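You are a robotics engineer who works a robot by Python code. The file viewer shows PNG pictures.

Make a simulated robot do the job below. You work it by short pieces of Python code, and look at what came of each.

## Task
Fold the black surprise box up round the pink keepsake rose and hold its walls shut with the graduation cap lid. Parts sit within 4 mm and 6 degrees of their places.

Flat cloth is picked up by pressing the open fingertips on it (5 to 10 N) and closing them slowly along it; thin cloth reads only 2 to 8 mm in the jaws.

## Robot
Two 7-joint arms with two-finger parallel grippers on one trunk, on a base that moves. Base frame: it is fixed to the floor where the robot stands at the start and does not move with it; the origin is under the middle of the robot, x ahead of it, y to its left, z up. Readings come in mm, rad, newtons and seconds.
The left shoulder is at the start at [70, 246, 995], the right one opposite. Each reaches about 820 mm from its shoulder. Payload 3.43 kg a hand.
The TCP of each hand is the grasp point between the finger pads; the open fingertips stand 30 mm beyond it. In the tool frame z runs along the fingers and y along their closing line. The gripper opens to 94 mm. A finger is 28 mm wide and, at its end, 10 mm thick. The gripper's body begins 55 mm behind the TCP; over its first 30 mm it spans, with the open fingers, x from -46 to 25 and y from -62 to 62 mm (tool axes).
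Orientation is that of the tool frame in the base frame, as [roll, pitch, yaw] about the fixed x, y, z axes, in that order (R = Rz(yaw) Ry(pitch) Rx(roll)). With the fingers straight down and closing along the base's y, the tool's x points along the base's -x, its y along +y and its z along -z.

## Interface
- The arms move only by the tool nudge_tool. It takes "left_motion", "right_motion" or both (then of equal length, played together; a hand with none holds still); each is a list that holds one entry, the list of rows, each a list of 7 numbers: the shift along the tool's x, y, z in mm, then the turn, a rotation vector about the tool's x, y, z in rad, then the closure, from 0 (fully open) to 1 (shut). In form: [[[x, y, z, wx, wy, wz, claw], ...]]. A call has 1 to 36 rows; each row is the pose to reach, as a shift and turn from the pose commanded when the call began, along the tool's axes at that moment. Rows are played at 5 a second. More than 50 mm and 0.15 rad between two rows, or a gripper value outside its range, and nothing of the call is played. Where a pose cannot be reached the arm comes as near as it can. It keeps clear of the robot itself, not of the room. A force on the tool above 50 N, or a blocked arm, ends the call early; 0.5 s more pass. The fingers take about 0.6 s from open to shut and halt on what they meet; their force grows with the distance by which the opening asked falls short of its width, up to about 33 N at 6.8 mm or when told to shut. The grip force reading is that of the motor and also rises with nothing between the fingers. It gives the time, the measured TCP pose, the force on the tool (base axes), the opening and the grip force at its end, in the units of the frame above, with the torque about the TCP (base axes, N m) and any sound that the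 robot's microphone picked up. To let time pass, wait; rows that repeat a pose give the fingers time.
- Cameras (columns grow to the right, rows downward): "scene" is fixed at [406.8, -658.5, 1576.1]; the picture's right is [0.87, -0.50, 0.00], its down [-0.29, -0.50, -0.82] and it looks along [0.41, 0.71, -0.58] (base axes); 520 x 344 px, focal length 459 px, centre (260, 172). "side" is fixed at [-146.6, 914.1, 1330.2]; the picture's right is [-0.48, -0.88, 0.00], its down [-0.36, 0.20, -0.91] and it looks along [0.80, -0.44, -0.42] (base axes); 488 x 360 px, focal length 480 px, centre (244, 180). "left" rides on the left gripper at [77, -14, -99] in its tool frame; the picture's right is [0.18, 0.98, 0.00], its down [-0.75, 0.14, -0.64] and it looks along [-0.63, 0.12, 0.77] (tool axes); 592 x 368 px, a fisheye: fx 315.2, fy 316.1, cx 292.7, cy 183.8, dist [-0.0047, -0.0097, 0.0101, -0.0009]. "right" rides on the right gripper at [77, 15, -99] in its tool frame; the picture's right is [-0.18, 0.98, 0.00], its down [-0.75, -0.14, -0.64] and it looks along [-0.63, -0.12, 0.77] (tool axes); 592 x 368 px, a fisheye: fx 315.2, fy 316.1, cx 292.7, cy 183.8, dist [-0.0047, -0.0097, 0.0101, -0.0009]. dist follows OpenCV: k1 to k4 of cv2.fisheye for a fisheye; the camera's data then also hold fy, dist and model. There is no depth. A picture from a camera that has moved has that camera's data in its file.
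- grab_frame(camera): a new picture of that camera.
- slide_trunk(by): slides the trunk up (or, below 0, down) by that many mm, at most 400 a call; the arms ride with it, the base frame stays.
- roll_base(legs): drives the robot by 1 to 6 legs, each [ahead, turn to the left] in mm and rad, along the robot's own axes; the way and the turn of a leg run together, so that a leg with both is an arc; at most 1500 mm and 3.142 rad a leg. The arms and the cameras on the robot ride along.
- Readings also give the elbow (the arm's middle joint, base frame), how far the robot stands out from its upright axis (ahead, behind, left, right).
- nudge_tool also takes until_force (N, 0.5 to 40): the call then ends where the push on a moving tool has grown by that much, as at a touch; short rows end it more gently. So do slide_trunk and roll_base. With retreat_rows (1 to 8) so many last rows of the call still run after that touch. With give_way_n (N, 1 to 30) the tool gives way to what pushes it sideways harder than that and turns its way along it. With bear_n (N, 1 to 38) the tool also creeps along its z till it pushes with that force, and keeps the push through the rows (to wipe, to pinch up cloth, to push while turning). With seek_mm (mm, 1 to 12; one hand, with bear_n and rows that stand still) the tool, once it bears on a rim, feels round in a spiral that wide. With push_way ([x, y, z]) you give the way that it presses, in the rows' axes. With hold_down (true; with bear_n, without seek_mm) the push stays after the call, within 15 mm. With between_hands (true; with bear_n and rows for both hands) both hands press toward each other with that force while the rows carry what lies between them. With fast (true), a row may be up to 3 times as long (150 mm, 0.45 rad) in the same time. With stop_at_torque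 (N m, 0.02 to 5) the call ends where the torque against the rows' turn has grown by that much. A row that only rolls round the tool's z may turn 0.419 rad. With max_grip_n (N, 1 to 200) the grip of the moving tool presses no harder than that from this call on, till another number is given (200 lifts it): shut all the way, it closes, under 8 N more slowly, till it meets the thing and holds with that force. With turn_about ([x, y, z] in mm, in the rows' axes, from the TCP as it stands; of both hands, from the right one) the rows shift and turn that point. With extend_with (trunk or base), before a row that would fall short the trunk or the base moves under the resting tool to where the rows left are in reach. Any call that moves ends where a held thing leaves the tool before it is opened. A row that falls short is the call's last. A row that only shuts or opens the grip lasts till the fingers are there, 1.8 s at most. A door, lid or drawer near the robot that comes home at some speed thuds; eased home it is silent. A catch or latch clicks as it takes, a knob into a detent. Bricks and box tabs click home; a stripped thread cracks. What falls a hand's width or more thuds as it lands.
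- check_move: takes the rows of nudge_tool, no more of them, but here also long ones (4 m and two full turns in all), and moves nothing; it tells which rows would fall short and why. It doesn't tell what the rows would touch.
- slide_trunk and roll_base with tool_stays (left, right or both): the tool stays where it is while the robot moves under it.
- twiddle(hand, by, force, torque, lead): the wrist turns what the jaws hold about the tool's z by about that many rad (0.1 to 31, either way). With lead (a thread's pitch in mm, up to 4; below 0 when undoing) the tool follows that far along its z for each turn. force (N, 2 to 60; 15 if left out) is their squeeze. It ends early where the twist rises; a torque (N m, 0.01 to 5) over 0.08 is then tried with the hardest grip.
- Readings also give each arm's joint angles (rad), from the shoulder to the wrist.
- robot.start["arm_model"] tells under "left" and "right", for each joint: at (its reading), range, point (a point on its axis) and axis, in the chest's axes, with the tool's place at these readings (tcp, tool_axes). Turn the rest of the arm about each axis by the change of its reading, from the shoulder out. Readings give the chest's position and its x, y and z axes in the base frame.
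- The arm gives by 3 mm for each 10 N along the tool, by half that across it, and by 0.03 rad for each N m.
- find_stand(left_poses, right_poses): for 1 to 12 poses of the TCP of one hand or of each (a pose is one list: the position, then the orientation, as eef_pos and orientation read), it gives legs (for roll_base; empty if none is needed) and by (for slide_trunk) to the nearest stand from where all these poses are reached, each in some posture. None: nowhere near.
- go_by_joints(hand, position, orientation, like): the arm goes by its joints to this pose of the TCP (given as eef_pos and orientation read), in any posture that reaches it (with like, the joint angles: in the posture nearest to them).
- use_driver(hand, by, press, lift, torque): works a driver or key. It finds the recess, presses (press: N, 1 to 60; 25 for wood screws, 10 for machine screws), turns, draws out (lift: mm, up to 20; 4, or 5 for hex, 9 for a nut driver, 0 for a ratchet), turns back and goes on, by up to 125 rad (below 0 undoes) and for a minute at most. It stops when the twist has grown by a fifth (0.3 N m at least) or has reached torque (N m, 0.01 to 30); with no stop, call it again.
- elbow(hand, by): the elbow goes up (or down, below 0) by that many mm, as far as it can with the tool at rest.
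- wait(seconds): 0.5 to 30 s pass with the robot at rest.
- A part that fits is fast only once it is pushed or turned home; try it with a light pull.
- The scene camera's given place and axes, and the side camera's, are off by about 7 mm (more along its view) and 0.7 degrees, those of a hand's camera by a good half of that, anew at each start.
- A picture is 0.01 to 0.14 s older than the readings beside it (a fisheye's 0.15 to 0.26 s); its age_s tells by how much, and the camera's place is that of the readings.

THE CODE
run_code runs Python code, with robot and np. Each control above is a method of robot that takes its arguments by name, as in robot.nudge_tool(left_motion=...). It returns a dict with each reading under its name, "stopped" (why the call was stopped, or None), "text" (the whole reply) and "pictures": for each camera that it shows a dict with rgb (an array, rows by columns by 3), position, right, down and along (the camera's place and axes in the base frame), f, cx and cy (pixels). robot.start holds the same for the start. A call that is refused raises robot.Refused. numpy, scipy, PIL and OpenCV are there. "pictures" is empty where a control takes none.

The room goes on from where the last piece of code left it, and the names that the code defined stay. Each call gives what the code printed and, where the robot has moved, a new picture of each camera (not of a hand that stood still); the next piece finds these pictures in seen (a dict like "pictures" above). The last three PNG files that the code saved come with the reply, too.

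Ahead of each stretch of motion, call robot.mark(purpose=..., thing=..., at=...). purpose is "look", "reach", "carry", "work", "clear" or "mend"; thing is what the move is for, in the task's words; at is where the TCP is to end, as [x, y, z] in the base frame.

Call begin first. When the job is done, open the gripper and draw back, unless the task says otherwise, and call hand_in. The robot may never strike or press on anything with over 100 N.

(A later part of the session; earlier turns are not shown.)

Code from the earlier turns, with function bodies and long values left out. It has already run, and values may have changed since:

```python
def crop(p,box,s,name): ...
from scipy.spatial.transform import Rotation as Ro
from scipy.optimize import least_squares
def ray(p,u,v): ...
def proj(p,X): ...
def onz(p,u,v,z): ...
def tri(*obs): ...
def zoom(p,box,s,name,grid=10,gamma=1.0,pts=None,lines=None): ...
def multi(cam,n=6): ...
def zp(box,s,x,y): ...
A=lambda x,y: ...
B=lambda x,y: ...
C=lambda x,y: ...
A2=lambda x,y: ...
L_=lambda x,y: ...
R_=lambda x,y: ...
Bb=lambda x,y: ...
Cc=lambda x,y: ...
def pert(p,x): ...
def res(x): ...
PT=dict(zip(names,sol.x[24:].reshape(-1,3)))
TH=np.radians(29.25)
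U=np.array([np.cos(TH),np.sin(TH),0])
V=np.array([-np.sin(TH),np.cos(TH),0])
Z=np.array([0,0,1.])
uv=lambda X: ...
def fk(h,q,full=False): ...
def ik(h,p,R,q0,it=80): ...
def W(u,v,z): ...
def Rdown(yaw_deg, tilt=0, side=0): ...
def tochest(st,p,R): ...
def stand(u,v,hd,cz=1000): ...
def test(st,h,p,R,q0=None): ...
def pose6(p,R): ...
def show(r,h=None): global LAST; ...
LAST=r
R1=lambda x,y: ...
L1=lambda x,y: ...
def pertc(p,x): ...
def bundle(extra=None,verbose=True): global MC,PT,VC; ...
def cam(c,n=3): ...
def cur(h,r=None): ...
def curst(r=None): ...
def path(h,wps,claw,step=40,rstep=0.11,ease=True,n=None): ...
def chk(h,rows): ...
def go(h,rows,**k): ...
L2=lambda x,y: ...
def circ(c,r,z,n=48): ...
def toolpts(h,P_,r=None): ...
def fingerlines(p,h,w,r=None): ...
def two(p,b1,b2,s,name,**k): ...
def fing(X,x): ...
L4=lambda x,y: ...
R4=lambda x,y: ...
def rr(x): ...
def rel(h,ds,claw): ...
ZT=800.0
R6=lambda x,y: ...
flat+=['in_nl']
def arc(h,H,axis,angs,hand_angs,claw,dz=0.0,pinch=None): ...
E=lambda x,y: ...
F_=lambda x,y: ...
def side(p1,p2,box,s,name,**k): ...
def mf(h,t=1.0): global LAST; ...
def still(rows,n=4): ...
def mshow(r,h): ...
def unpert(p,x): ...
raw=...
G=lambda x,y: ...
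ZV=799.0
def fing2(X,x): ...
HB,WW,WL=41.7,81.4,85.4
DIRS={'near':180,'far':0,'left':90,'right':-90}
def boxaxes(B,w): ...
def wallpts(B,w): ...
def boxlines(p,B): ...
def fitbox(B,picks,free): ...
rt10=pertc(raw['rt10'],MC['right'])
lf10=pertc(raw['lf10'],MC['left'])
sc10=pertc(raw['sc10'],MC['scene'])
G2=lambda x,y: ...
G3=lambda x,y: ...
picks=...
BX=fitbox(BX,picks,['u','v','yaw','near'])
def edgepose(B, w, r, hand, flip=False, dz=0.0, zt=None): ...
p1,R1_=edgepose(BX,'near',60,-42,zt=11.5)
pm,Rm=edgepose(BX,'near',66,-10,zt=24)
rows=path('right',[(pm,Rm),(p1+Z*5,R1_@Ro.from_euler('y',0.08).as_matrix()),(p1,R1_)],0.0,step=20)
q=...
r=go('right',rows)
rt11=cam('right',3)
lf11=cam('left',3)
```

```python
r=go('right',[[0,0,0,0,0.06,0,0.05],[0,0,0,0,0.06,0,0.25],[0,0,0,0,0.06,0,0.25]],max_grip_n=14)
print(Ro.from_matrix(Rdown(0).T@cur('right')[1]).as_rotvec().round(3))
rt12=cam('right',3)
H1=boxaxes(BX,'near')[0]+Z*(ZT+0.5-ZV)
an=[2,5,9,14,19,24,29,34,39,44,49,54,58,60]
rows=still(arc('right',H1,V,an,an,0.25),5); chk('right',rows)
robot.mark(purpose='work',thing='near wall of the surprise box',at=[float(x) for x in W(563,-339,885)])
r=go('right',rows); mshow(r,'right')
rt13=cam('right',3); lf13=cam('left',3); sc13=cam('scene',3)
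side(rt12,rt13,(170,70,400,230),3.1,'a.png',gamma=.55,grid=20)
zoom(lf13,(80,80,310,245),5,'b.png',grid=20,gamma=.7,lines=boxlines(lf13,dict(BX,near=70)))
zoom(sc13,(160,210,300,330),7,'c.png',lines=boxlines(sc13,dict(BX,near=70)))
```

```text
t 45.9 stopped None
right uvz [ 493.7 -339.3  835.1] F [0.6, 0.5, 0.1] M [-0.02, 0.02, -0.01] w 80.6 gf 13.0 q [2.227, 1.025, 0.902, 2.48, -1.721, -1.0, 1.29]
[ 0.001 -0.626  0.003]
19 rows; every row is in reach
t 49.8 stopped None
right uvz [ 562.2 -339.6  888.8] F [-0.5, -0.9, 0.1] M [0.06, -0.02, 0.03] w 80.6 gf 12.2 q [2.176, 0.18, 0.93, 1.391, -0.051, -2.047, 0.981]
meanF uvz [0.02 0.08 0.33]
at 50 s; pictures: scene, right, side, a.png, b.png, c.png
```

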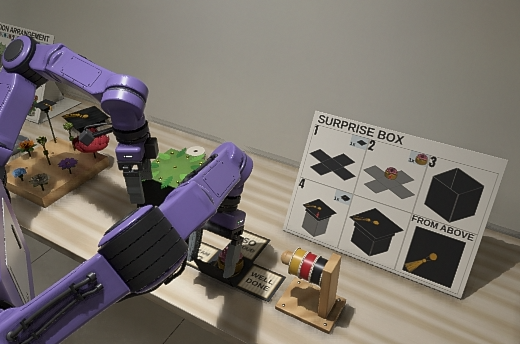

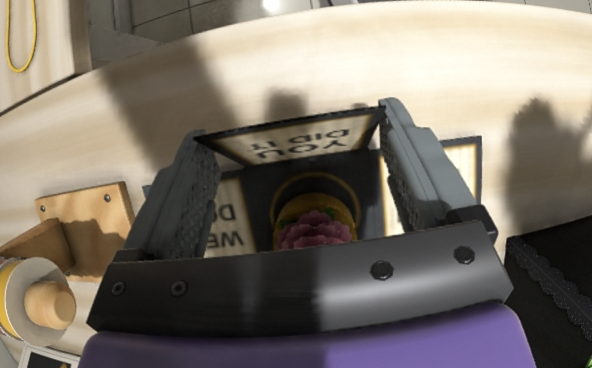

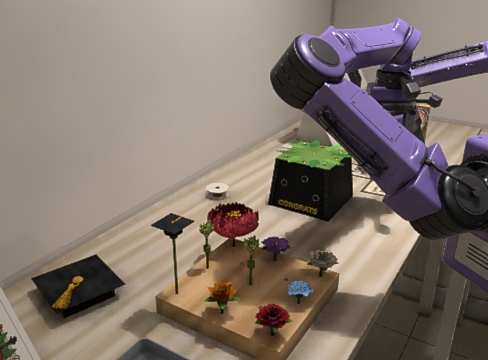

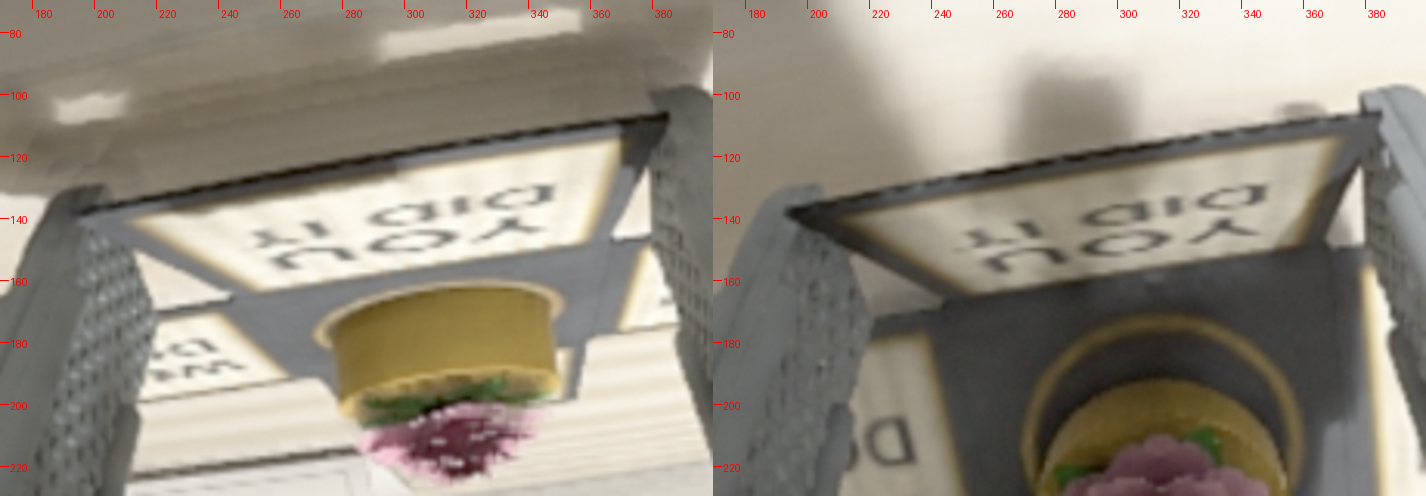

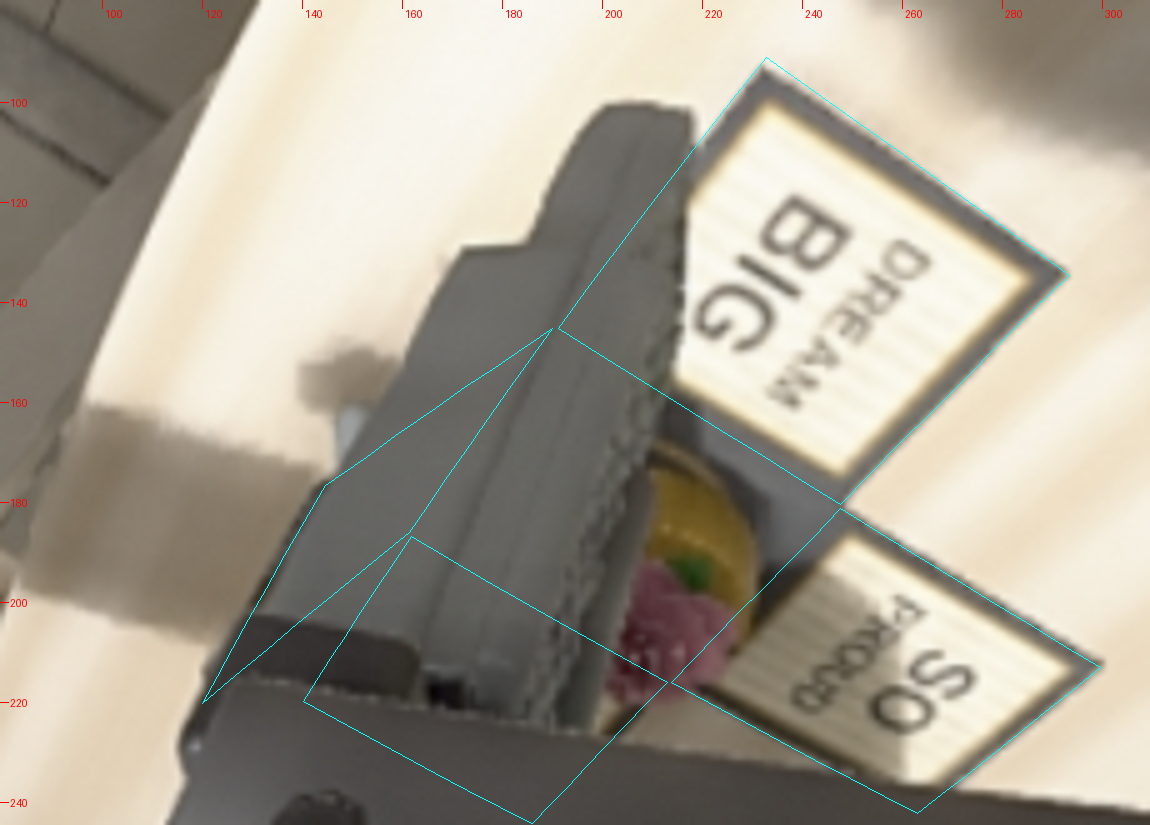

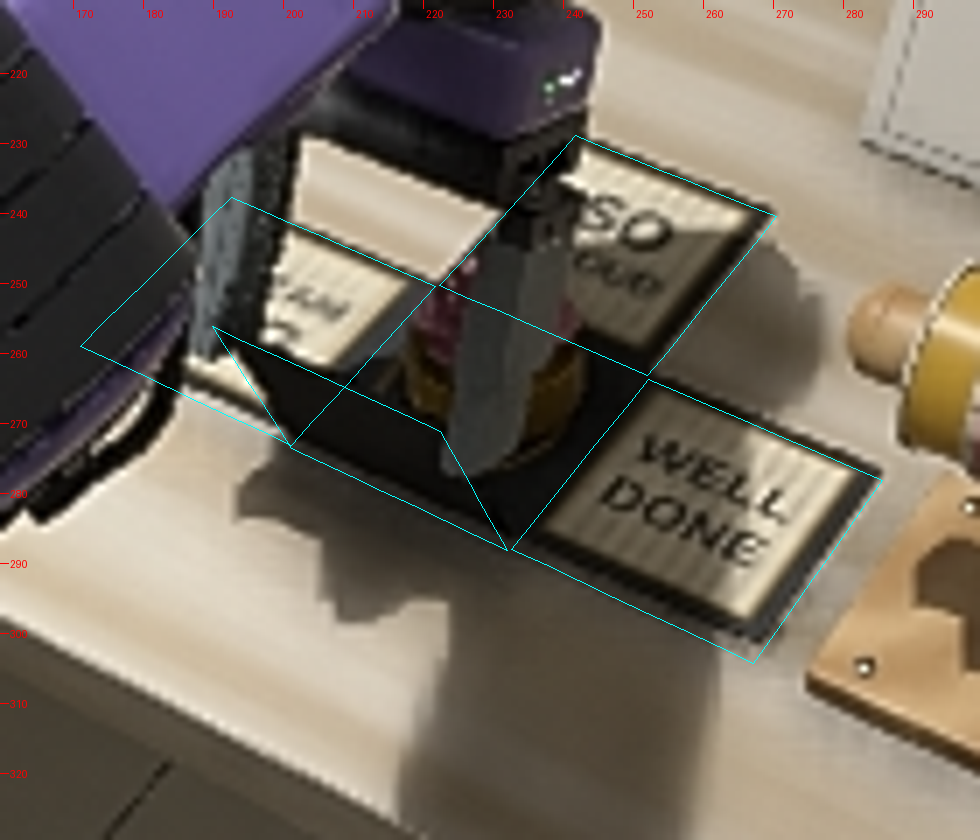

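```python
c0=W(BX['u'],BX['v'],0)
zoom(rt13,(230,140,400,265),7,'a.png',gamma=.5,lines=[proj(rt13,circ(c0+U*k,28,ZV+z)) for k in(8,) for z in(1.5,22)]+boxlines(rt13,dict(BX,near=70)))
side(lf11,lf13,(195,150,255,230),11,'b.png',gamma=.6)
print(LAST['text'])
```

```text
time_s: 49.8
left_eef_pos: [582.1, 164.0, 990.3]
left_orientation: [3.139, 0.0, 2.607]
left_contact_force: [0.9, 0.3, 0.6]
left_mean force: [0.07, 0.06, -0.25]
left_moment: [-0.03, -0.02, 0.02]
left_grip_width: 75.0
left_gripper_force: 0.0
left_joint angles: [2.433, 0.663, 1.223, 1.979, 1.667, 1.859, -3.012]
left_elbow: [457.8, 476.0, 1174.1]
right_eef_pos: [656.5, -21.6, 888.8]
right_orientation: [-3.136, -0.421, -2.625]
right_contact_force: [-0.5, -0.9, 0.1]
right_mean force: [-0.02, 0.08, 0.33]
right_moment: [0.06, -0.02, 0.03]
right_grip_width: 80.6
right_gripper_force: 12.2
right_joint angles: [2.176, 0.18, 0.93, 1.391, -0.051, -2.047, 0.981]
right_elbow: [485.9, -204.7, 1142.5]
right joints allow a turn about the tool's z of: [2.443, -4.712]
trunk travel left (down, up): [-575.0, 265.0]
robot x, y, heading: [192.6, 88.8, -0.071]
stands out: [592.0, 272.0, 473.0, 351.0]
chest position: [190.1, 92.9, 994.6]
chest axes: [[0.9973, -0.0734, -0.0001], [0.0734, 0.9973, 0.0], [0.0001, 0.0, 1.0]]
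at 50 s; pictures: a.png, b.png
```

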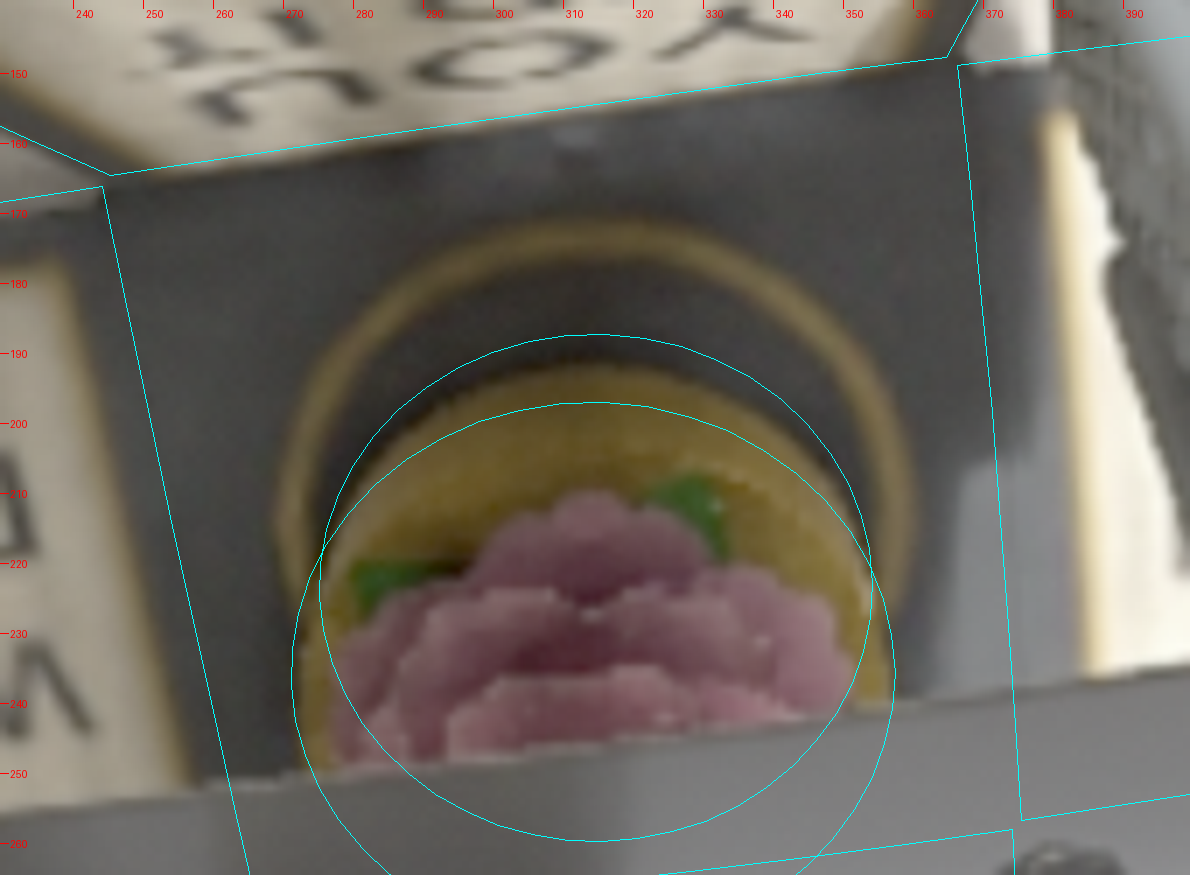

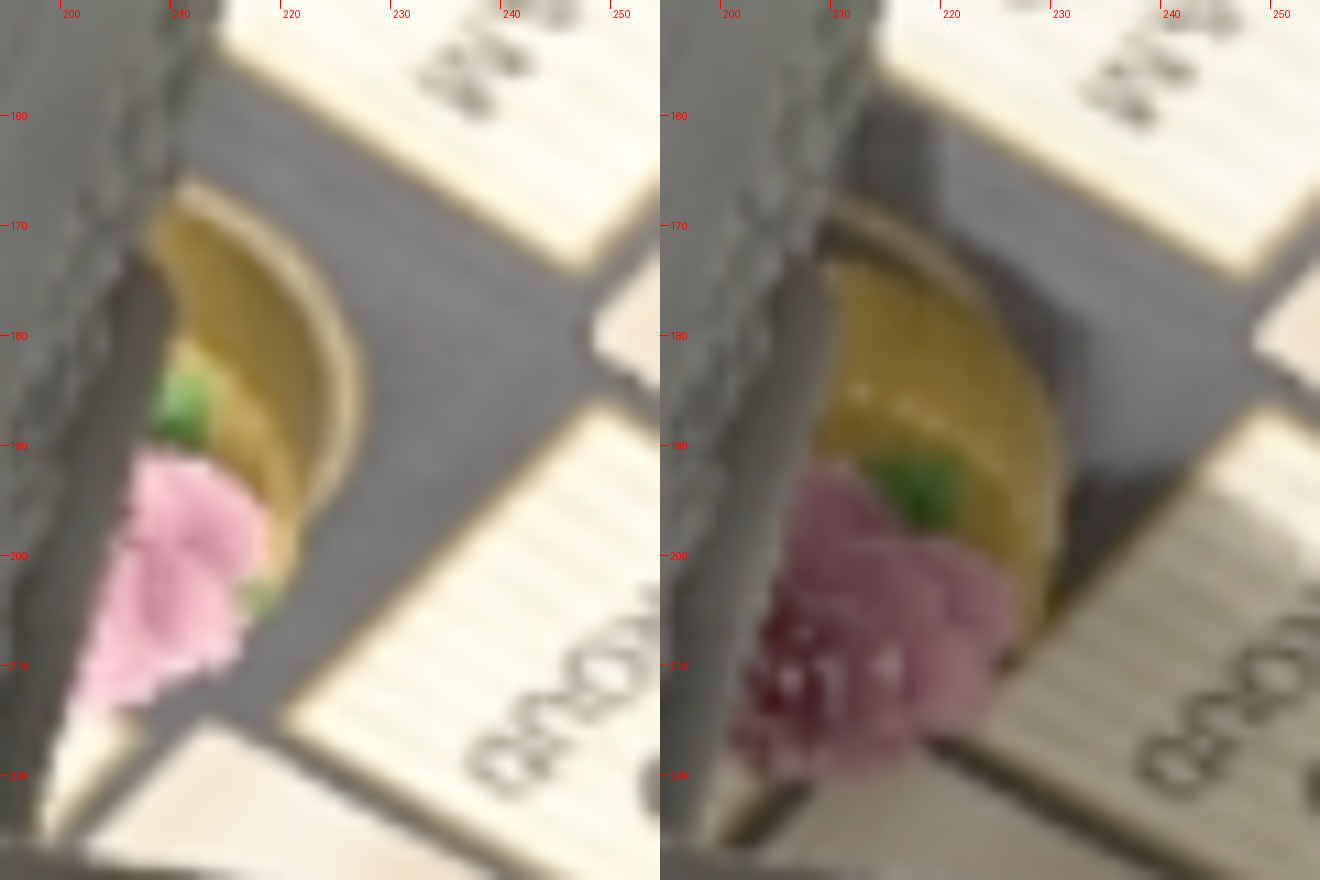

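```python
def fit6(B,picks):
    c=W(B['u'],B['v'],ZV)
    def T(x,P_): return c+Ro.from_rotvec(U*x[3]+V*x[4]+Z*x[5]).apply(P_-c)+W(*x[:3])
    f=lambda x:np.concatenate([proj(p,T(x,wallpts(B,w)[i]))[0]-np.array(px) for p,w,i,px in picks])
    s=least_squares(f,np.zeros(6),x_scale=[1,1,1,.01,.01,.01],loss='soft_l1'); print('d uvz',s.x[:3].round(1),'rot deg',np.degrees(s.x[3:]).round(1),s.fun.round(1))
E=lambda x,y:zp((160,210),7,x,y); F5=lambda x,y:zp((80,80),5,x,y); G7=lambda x,y:zp((230,140),7,x,y)
fit6(BX,[(sc13,'right',1,E(762,645)),(sc13,'right',2,E(881,470)),(lf13,'left',2,F5(763,65)),(lf13,'left',1,F5(1068,272)),(lf13,'left',0,F5(843,507)),(rt13,'left',3,G7(975,70)),(rt13,'right',0,G7(100,205))])
side(sc10,sc13,(215,222,295,312),9,'a.png',gamma=.7)
```

```text
d uvz [0.2 1.2 3.9] rot deg [-0.1  2.1  0.6] [-1.1  0.2 -0.1  0.  -0.5 -0.6  0.4  0.2 -0.2 -0.2 -0.1  0.5 -0.2  0.1]
at 50 s; pictures: a.png
```

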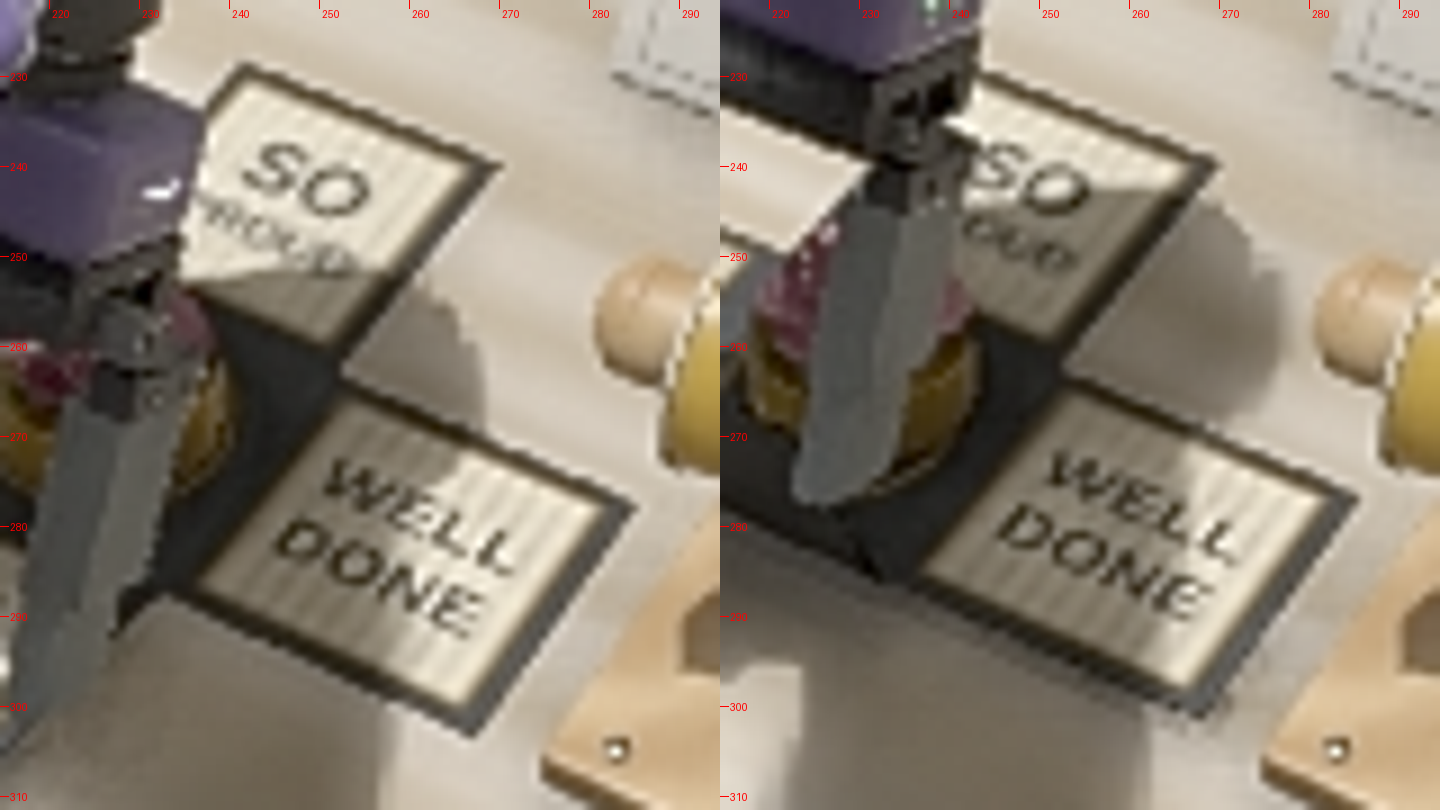

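```python
def arc2(h,H,axis,angs,claw,shift=None):
    p0,R0=cur(h); rows=[]; n=len(angs)
    cl=claw if np.ndim(claw) else [claw]*n
    for i,(a,c) in enumerate(zip(angs,cl)):
        Q=Ro.from_rotvec(axis*np.radians(a)); p=H+Q.apply(p0-H); R=Q.as_matrix()@R0
        if shift is not None: p=p+(shift[i] if np.ndim(shift)==2 else np.array(shift)*(i+1)/n)
        rows.append([float(x) for x in np.r_[R0.T@(p-p0),Ro.from_matrix(R0.T@R).as_rotvec(),c]])
    return rows
an=[1,3,5,7,9,11,12]
rows=still(arc2('right',H1+Z*5,V,an,0.25,shift=-Z*4),6); chk('right',rows)
r=go('right',rows); mshow(r,'right')
rt14=cam('right',3); lf14=cam('left',3); sc14=cam('scene',3)
side(rt13,rt14,(170,80,400,260),3.1,'a.png',gamma=.55,grid=20)
side(lf13,lf14,(195,80,310,235),6,'b.png',gamma=.6)
side(sc10,sc14,(215,222,295,312),9,'c.png',gamma=.7)
```

```text
13 rows; every row is in reach
t 52.5 stopped None
right uvz [ 580.8 -339.   884.2] F [0.5, -0.1, 1.9] M [-0.07, -0.05, -0.02] w 80.6 gf 13.0 q [2.087, -0.03, 0.806, 1.08, 0.305, -2.396, 1.075]
meanF uvz [ 0.16 -0.04  2.23]
at 53 s; pictures: scene, right, side, a.png, b.png, c.png
```

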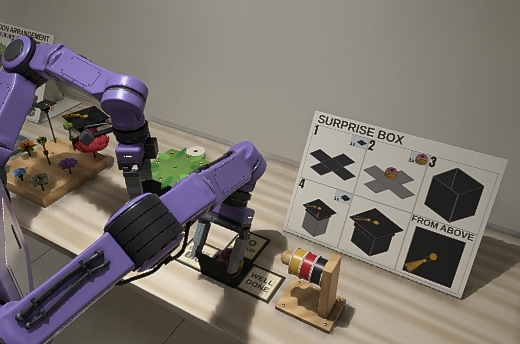

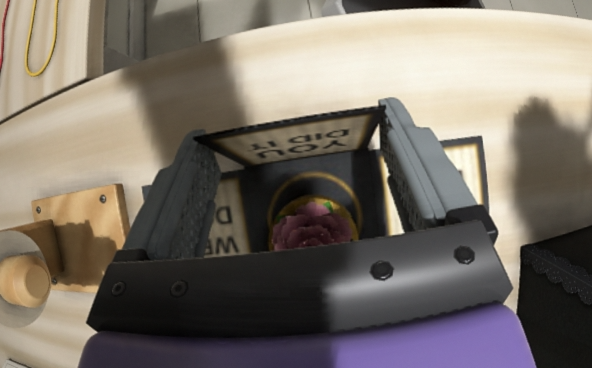

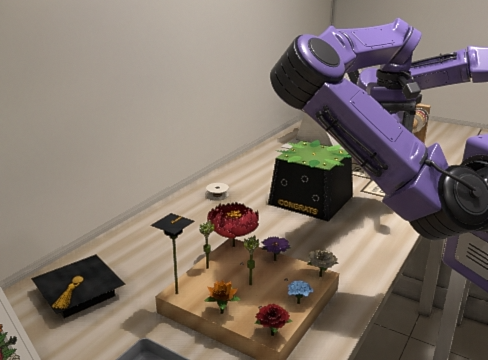

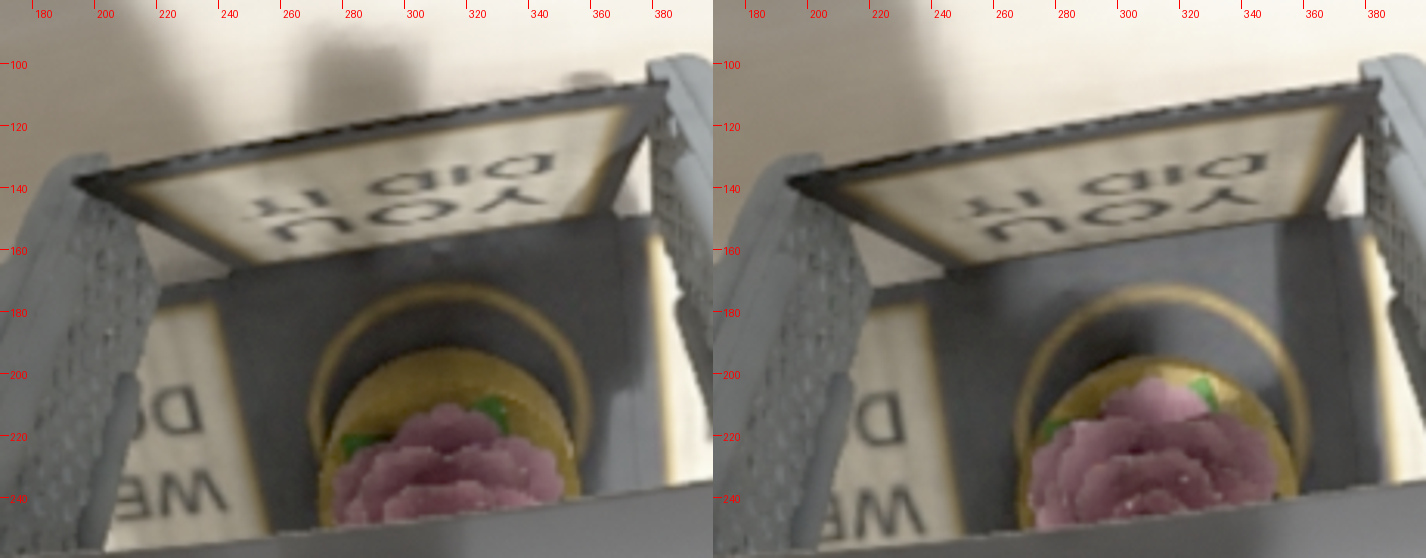

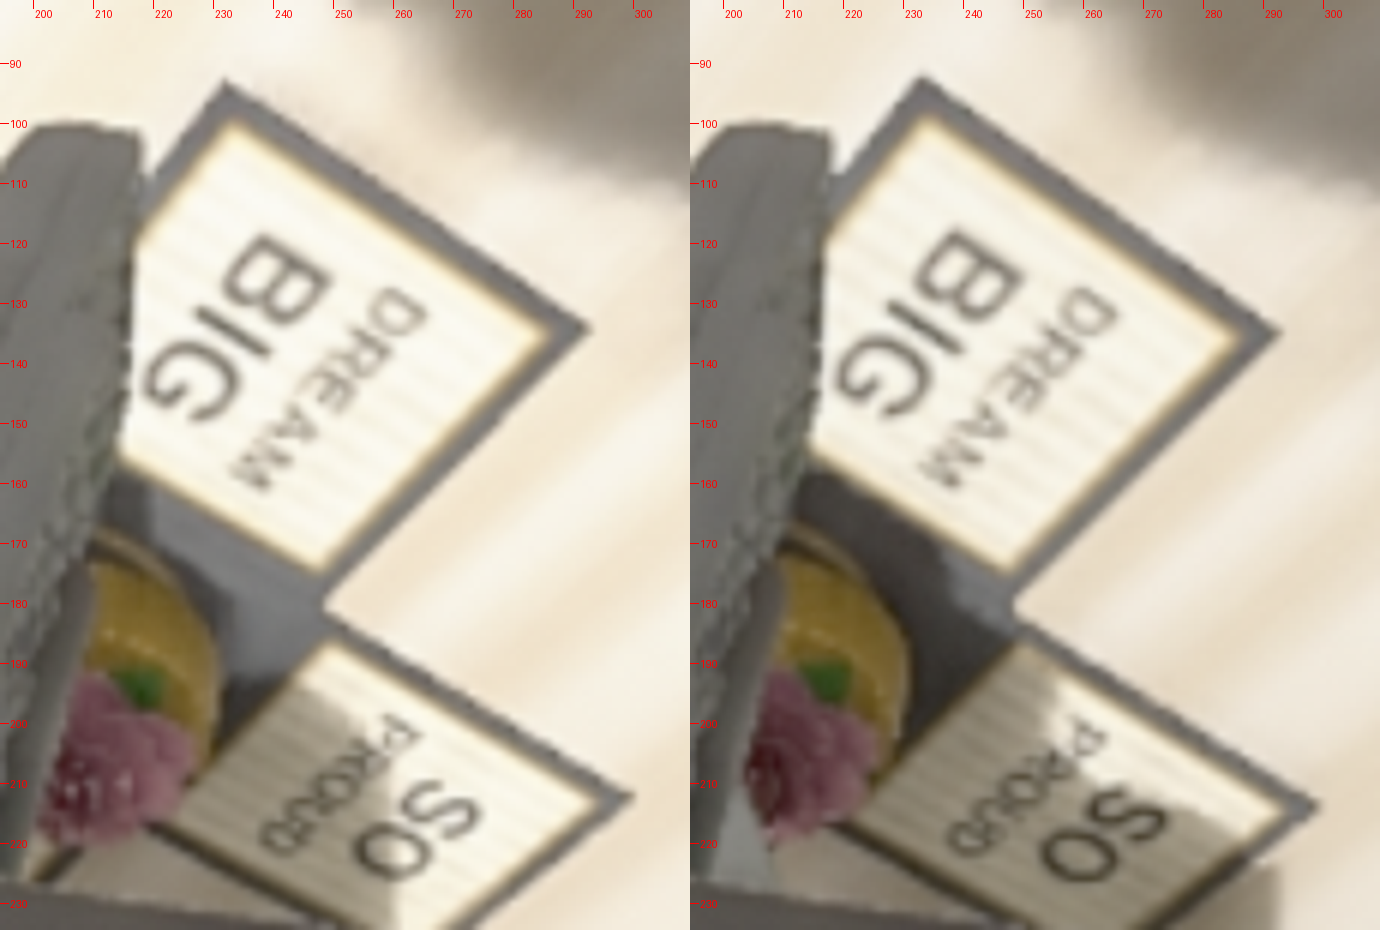

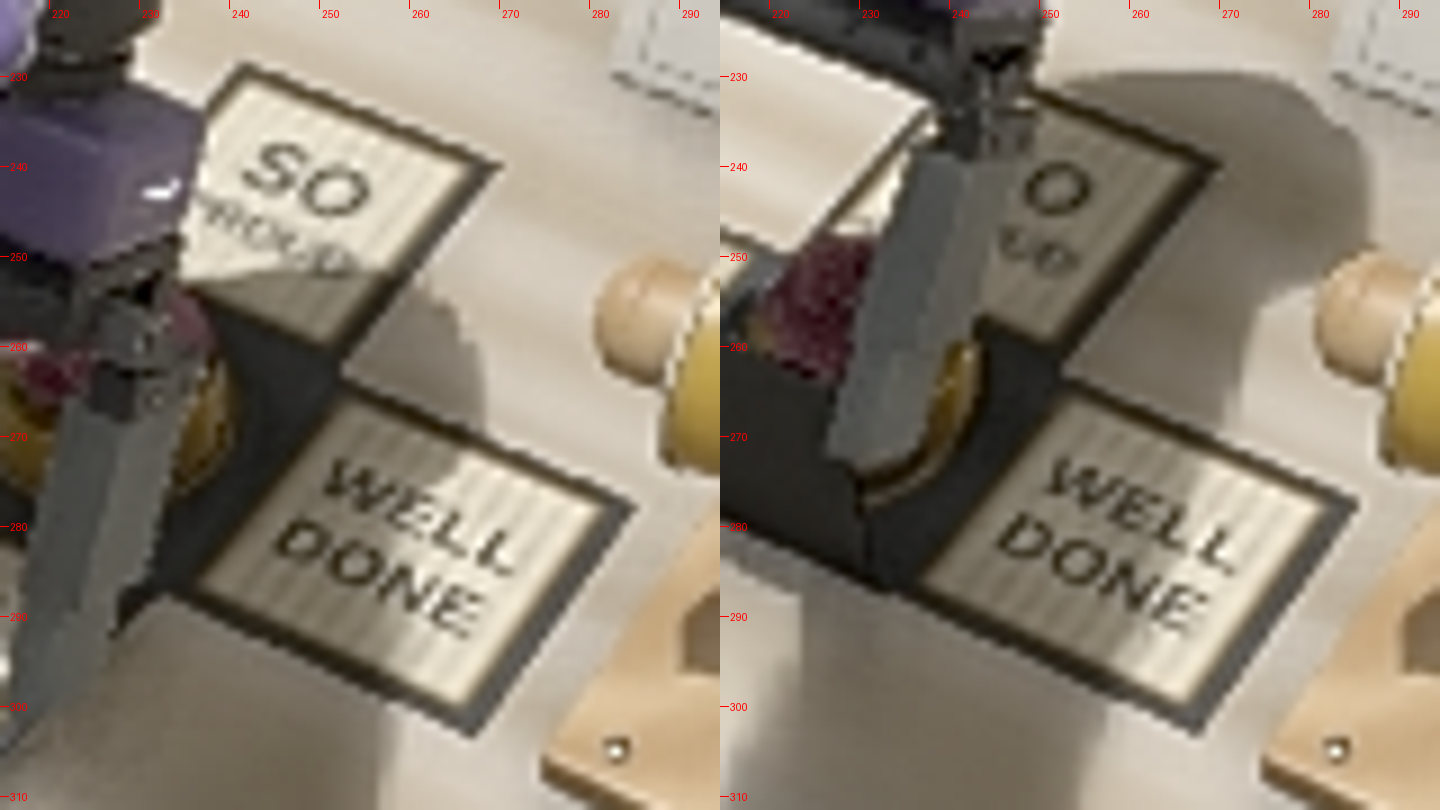

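```python
robot.mark(purpose='clear',thing='near wall of the surprise box',at=[float(x) for x in cur('right')[0]])
r=go('right',[[0,0,0,0,0,0,0.13],[0,0,0,0,0,0,0.0],[0,0,0,0,0,0,0.0],[0,0,0,0,0,0,0.0]])
rt15=cam('right',3); lf15=cam('left',3); sc15=cam('scene',3)
zoom(rt15,(130,20,470,260),3.8,'a.png',grid=20,gamma=.7,lines=boxlines(rt15,dict(BX,near=59)))
zoom(sc15,(160,210,300,330),7,'c.png',gamma=.7,lines=boxlines(sc15,dict(BX,near=59)))
```

```text
t 53.5 stopped None
right uvz [ 582.  -339.7  883.3] F [0.2, 0.4, -0.3] M [0.01, 0.02, -0.01] w 93.8 gf 0.1 q [2.086, -0.03, 0.806, 1.08, 0.302, -2.395, 1.073]
at 54 s; pictures: scene, right, side, a.png, c.png
```

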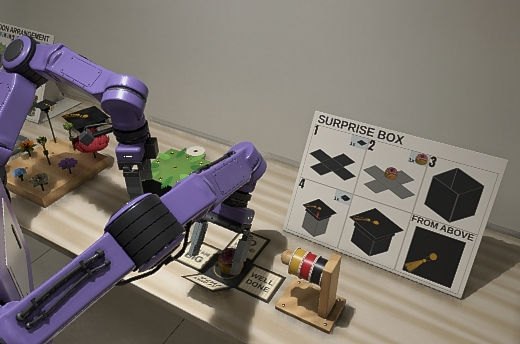

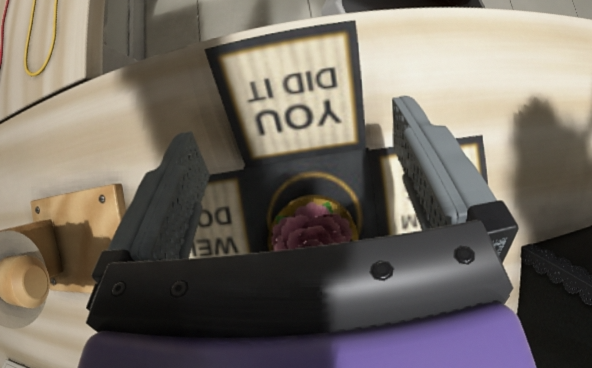

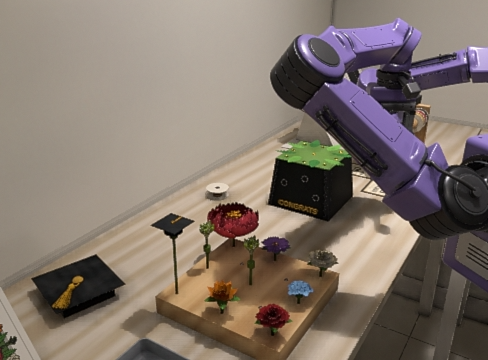

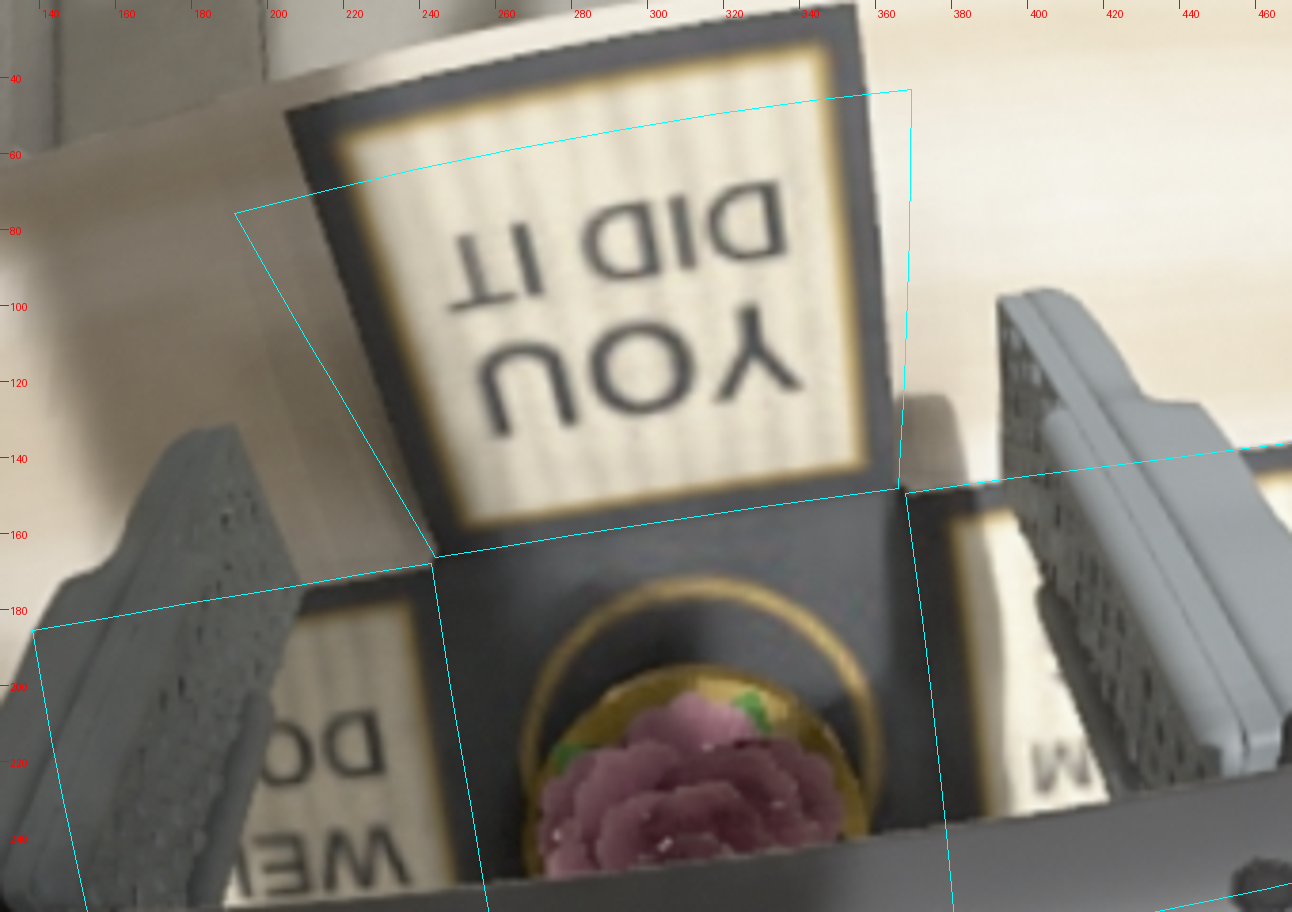

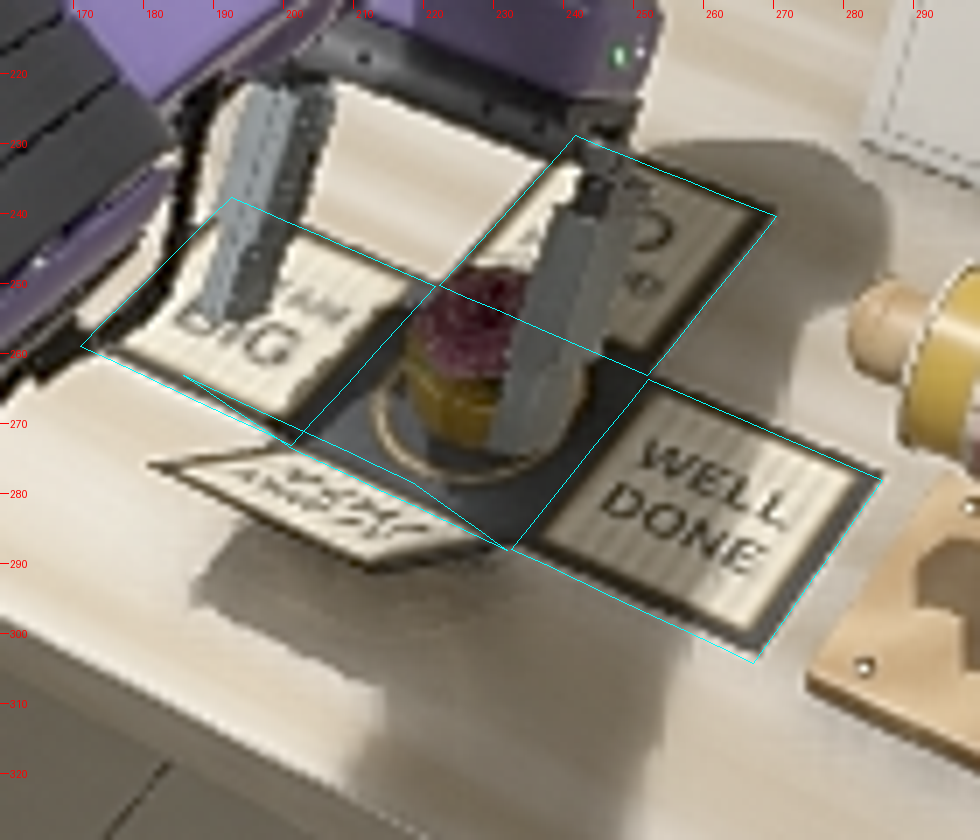

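```python
G8=lambda x,y:zp((130,20),3.8,x,y)
picks=[(rt15,'near',1,G8(857,2)),(rt15,'near',2,G8(283,112)),(rt15,'near',0,G8(897,486)),(rt15,'near',3,G8(433,555)),
(sc15,'near',1,E(145,466)),(sc15,'near',2,E(373,575)),(sc15,'right',1,E(757,657)),(sc15,'right',2,E(882,477))]
BX=fitbox(dict(BX,near=40),picks,['u','v','yaw','near'])
r=robot.wait(seconds=2.0); LAST=r
rt16=cam('right',3)
side(rt15,rt16,(190,10,380,180),3.7,'a.png',gamma=.7,grid=20)
```

```text
{'u': 615.66, 'v': -339.15, 'yaw': 0.12, 'near': 40.26, 'far': 0, 'left': 0, 'right': 0} res [ 0.6 -1.6 -3.  -0.7  0.1  0.9  0.6  1.4  0.2 -0.1  0.4 -0.  -0.1  0.6
  0.2  0.2]
at 56 s; pictures: scene, side, a.png
```

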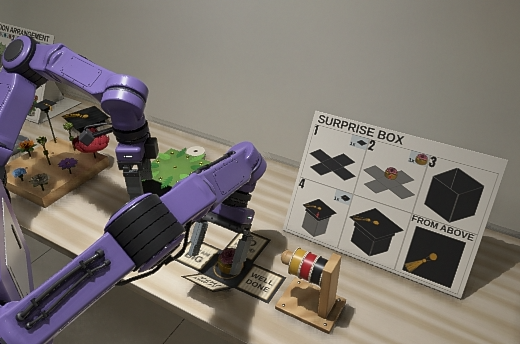

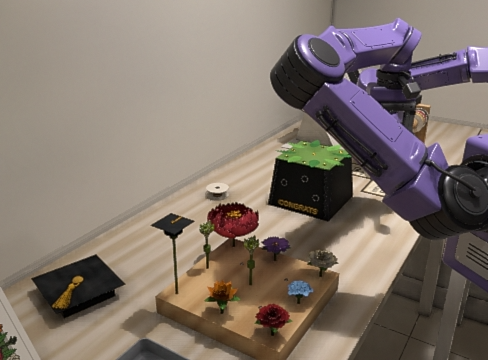

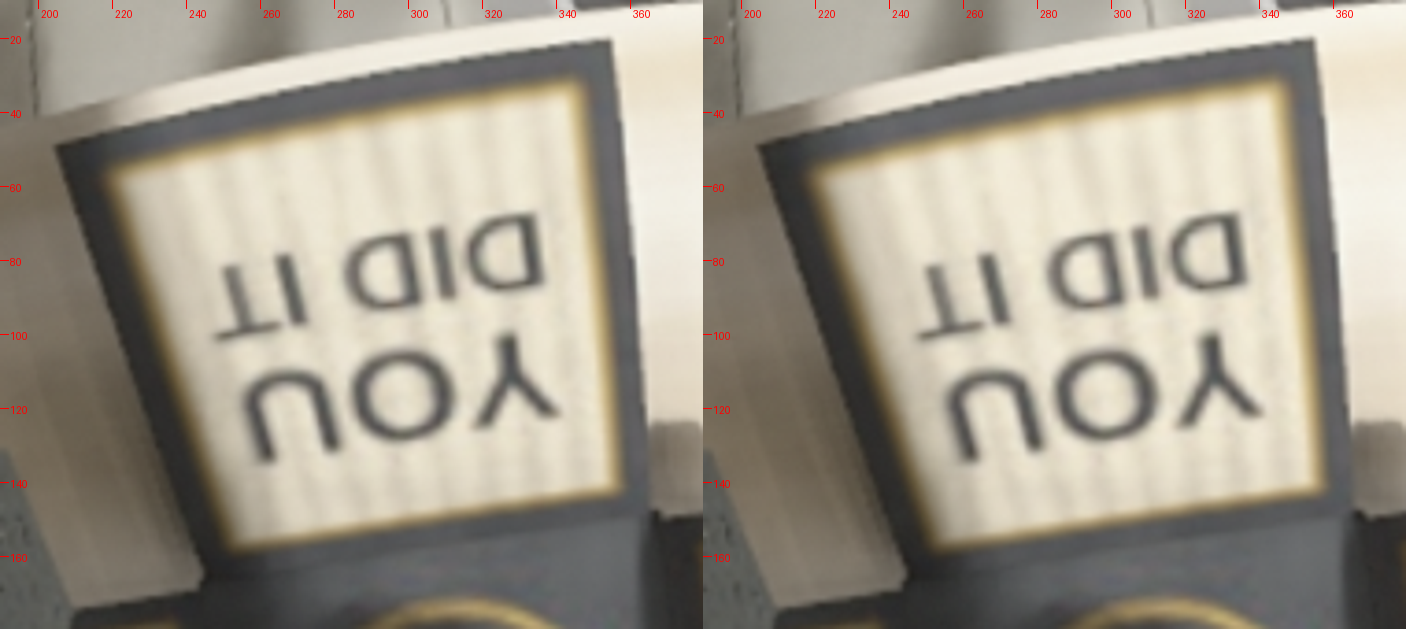

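```python
p1,R1_=edgepose(BX,'near',54,-40)
rows=path('right',[(W(545,-339.2,880),Rdown(0,0)),(p1,R1_)],0.0,step=25); chk('right',rows)
robot.mark(purpose='reach',thing='near wall of the surprise box',at=[float(x) for x in p1])
r=go('right',rows); print(uv(p1),Ro.from_matrix(R1_.T@cur('right')[1]).as_rotvec().round(3))
r=go('right',[[0,0,0,0,0,0,0.25]]*2,max_grip_n=12)
rt17=cam('right',3)
zoom(rt17,(130,40,470,260),3.8,'a.png',grid=20,gamma=.7,lines=boxlines(rt17,BX))
H1=boxaxes(BX,'near')[0]+Z*(ZT+0.8-ZV)
an=list(np.r_[1,np.arange(3,76,3),77,78])
rows=arc2('right',H1,V,an,0.25); chk('right',rows)
```

```text
17 rows; every row is in reach
t 59.5 stopped None
right uvz [ 513.3 -340.1  859.9] F [0.5, -0.1, -0.2] M [0.01, 0.02, 0.0] w 93.8 gf 0.1 q [2.29, 0.988, 0.904, 2.45, -1.724, -0.944, 1.3]
[ 513.5 -339.4  858.4] [0.005 0.002 0.002]
t 61.4 stopped None
right uvz [ 513.5 -340.2  859.6] F [-0.1, 0.6, 0.1] M [0.04, 0.0, 0.03] w 81.1 gf 9.7 q [2.29, 0.988, 0.904, 2.45, -1.728, -0.942, 1.299]
28 rows; every row is in reach
at 61 s; pictures: scene, right, side, a.png
```

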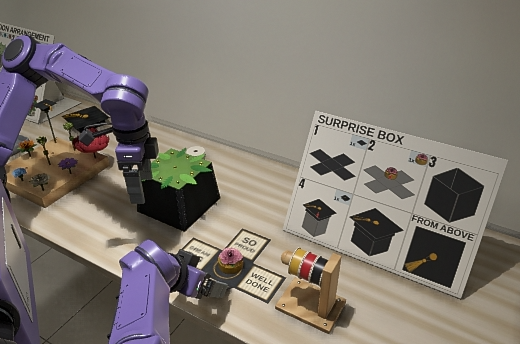

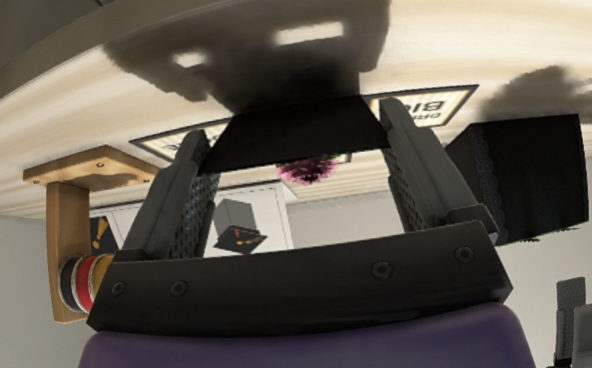

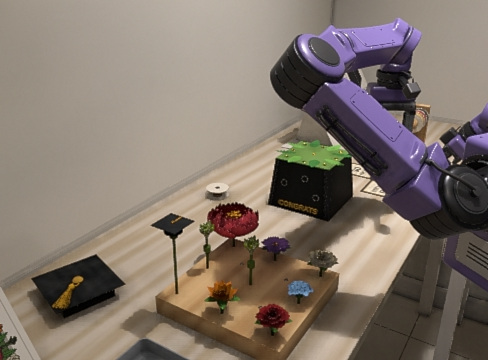

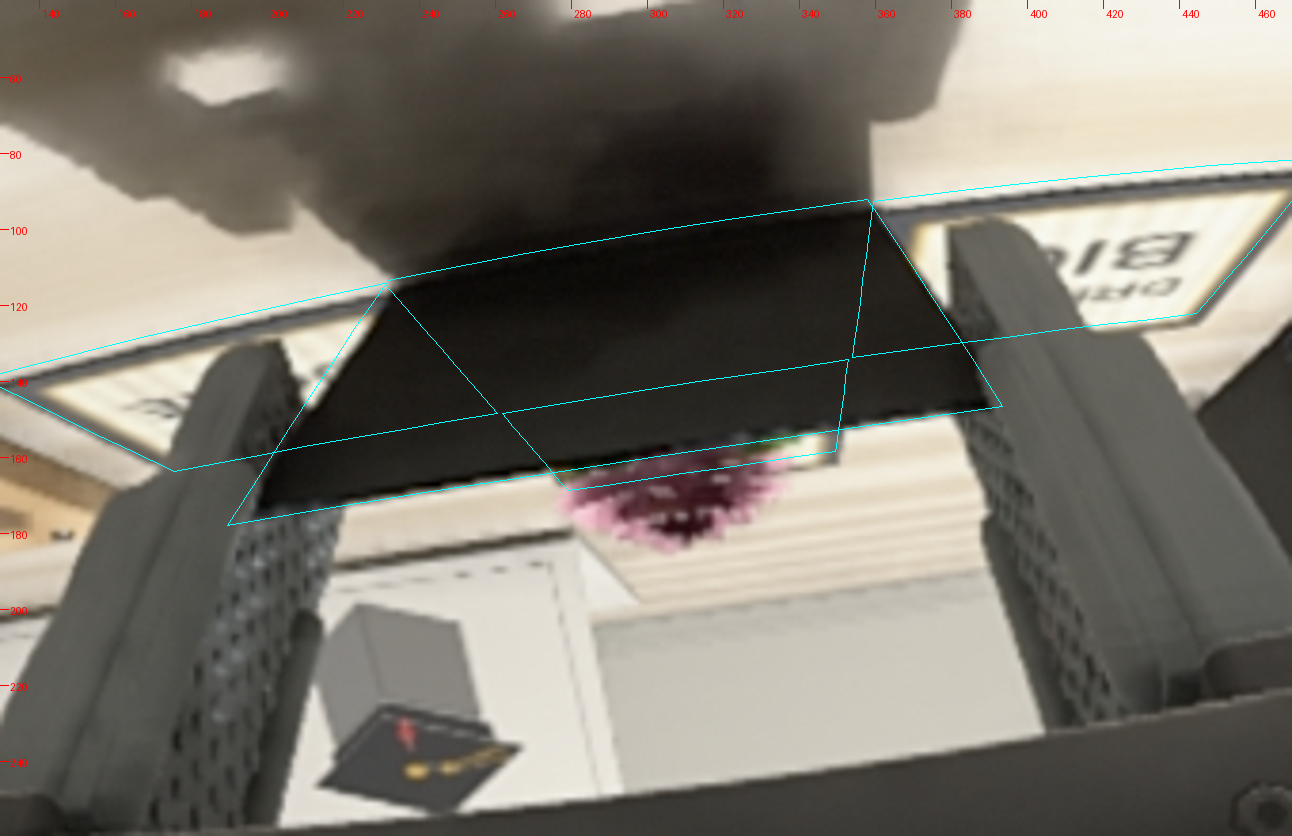

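```python
def down_way(h): return [float(x) for x in cur(h)[1].T@(-Z)]
an=list(np.r_[1,np.arange(3,58,3),59,60])
rows=arc2('right',H1,V,an,0.25)
robot.mark(purpose='work',thing='near wall of the surprise box',at=[float(x) for x in W(594,-340,882)])
r=go('right',still(rows,2),bear_n=2.0,push_way=down_way('right')); mshow(r,'right')
rt18=cam('right',3); lf18=cam('left',3); sc18=cam('scene',3)
side(rt17,rt18,(170,60,420,260),2.9,'a.png',gamma=.55,grid=20)
side(lf15,lf18,(170,80,310,245),5,'b.png',gamma=.6)
zoom(sc18,(160,210,300,330),7,'c.png',gamma=.7,lines=boxlines(sc18,dict(BX,near=100)))
```

```text
t 66.5 stopped None
right uvz [ 583.7 -339.4  861. ] F [0.0, 0.2, 2.6] M [0.07, 0.03, 0.02] w 84.0 gf 13.9 q [2.128, 0.155, 0.915, 1.365, -0.164, -1.897, 0.897]
meanF uvz [-0.65 -0.09  1.46]
at 67 s; pictures: scene, right, side, a.png, b.png, c.png
```

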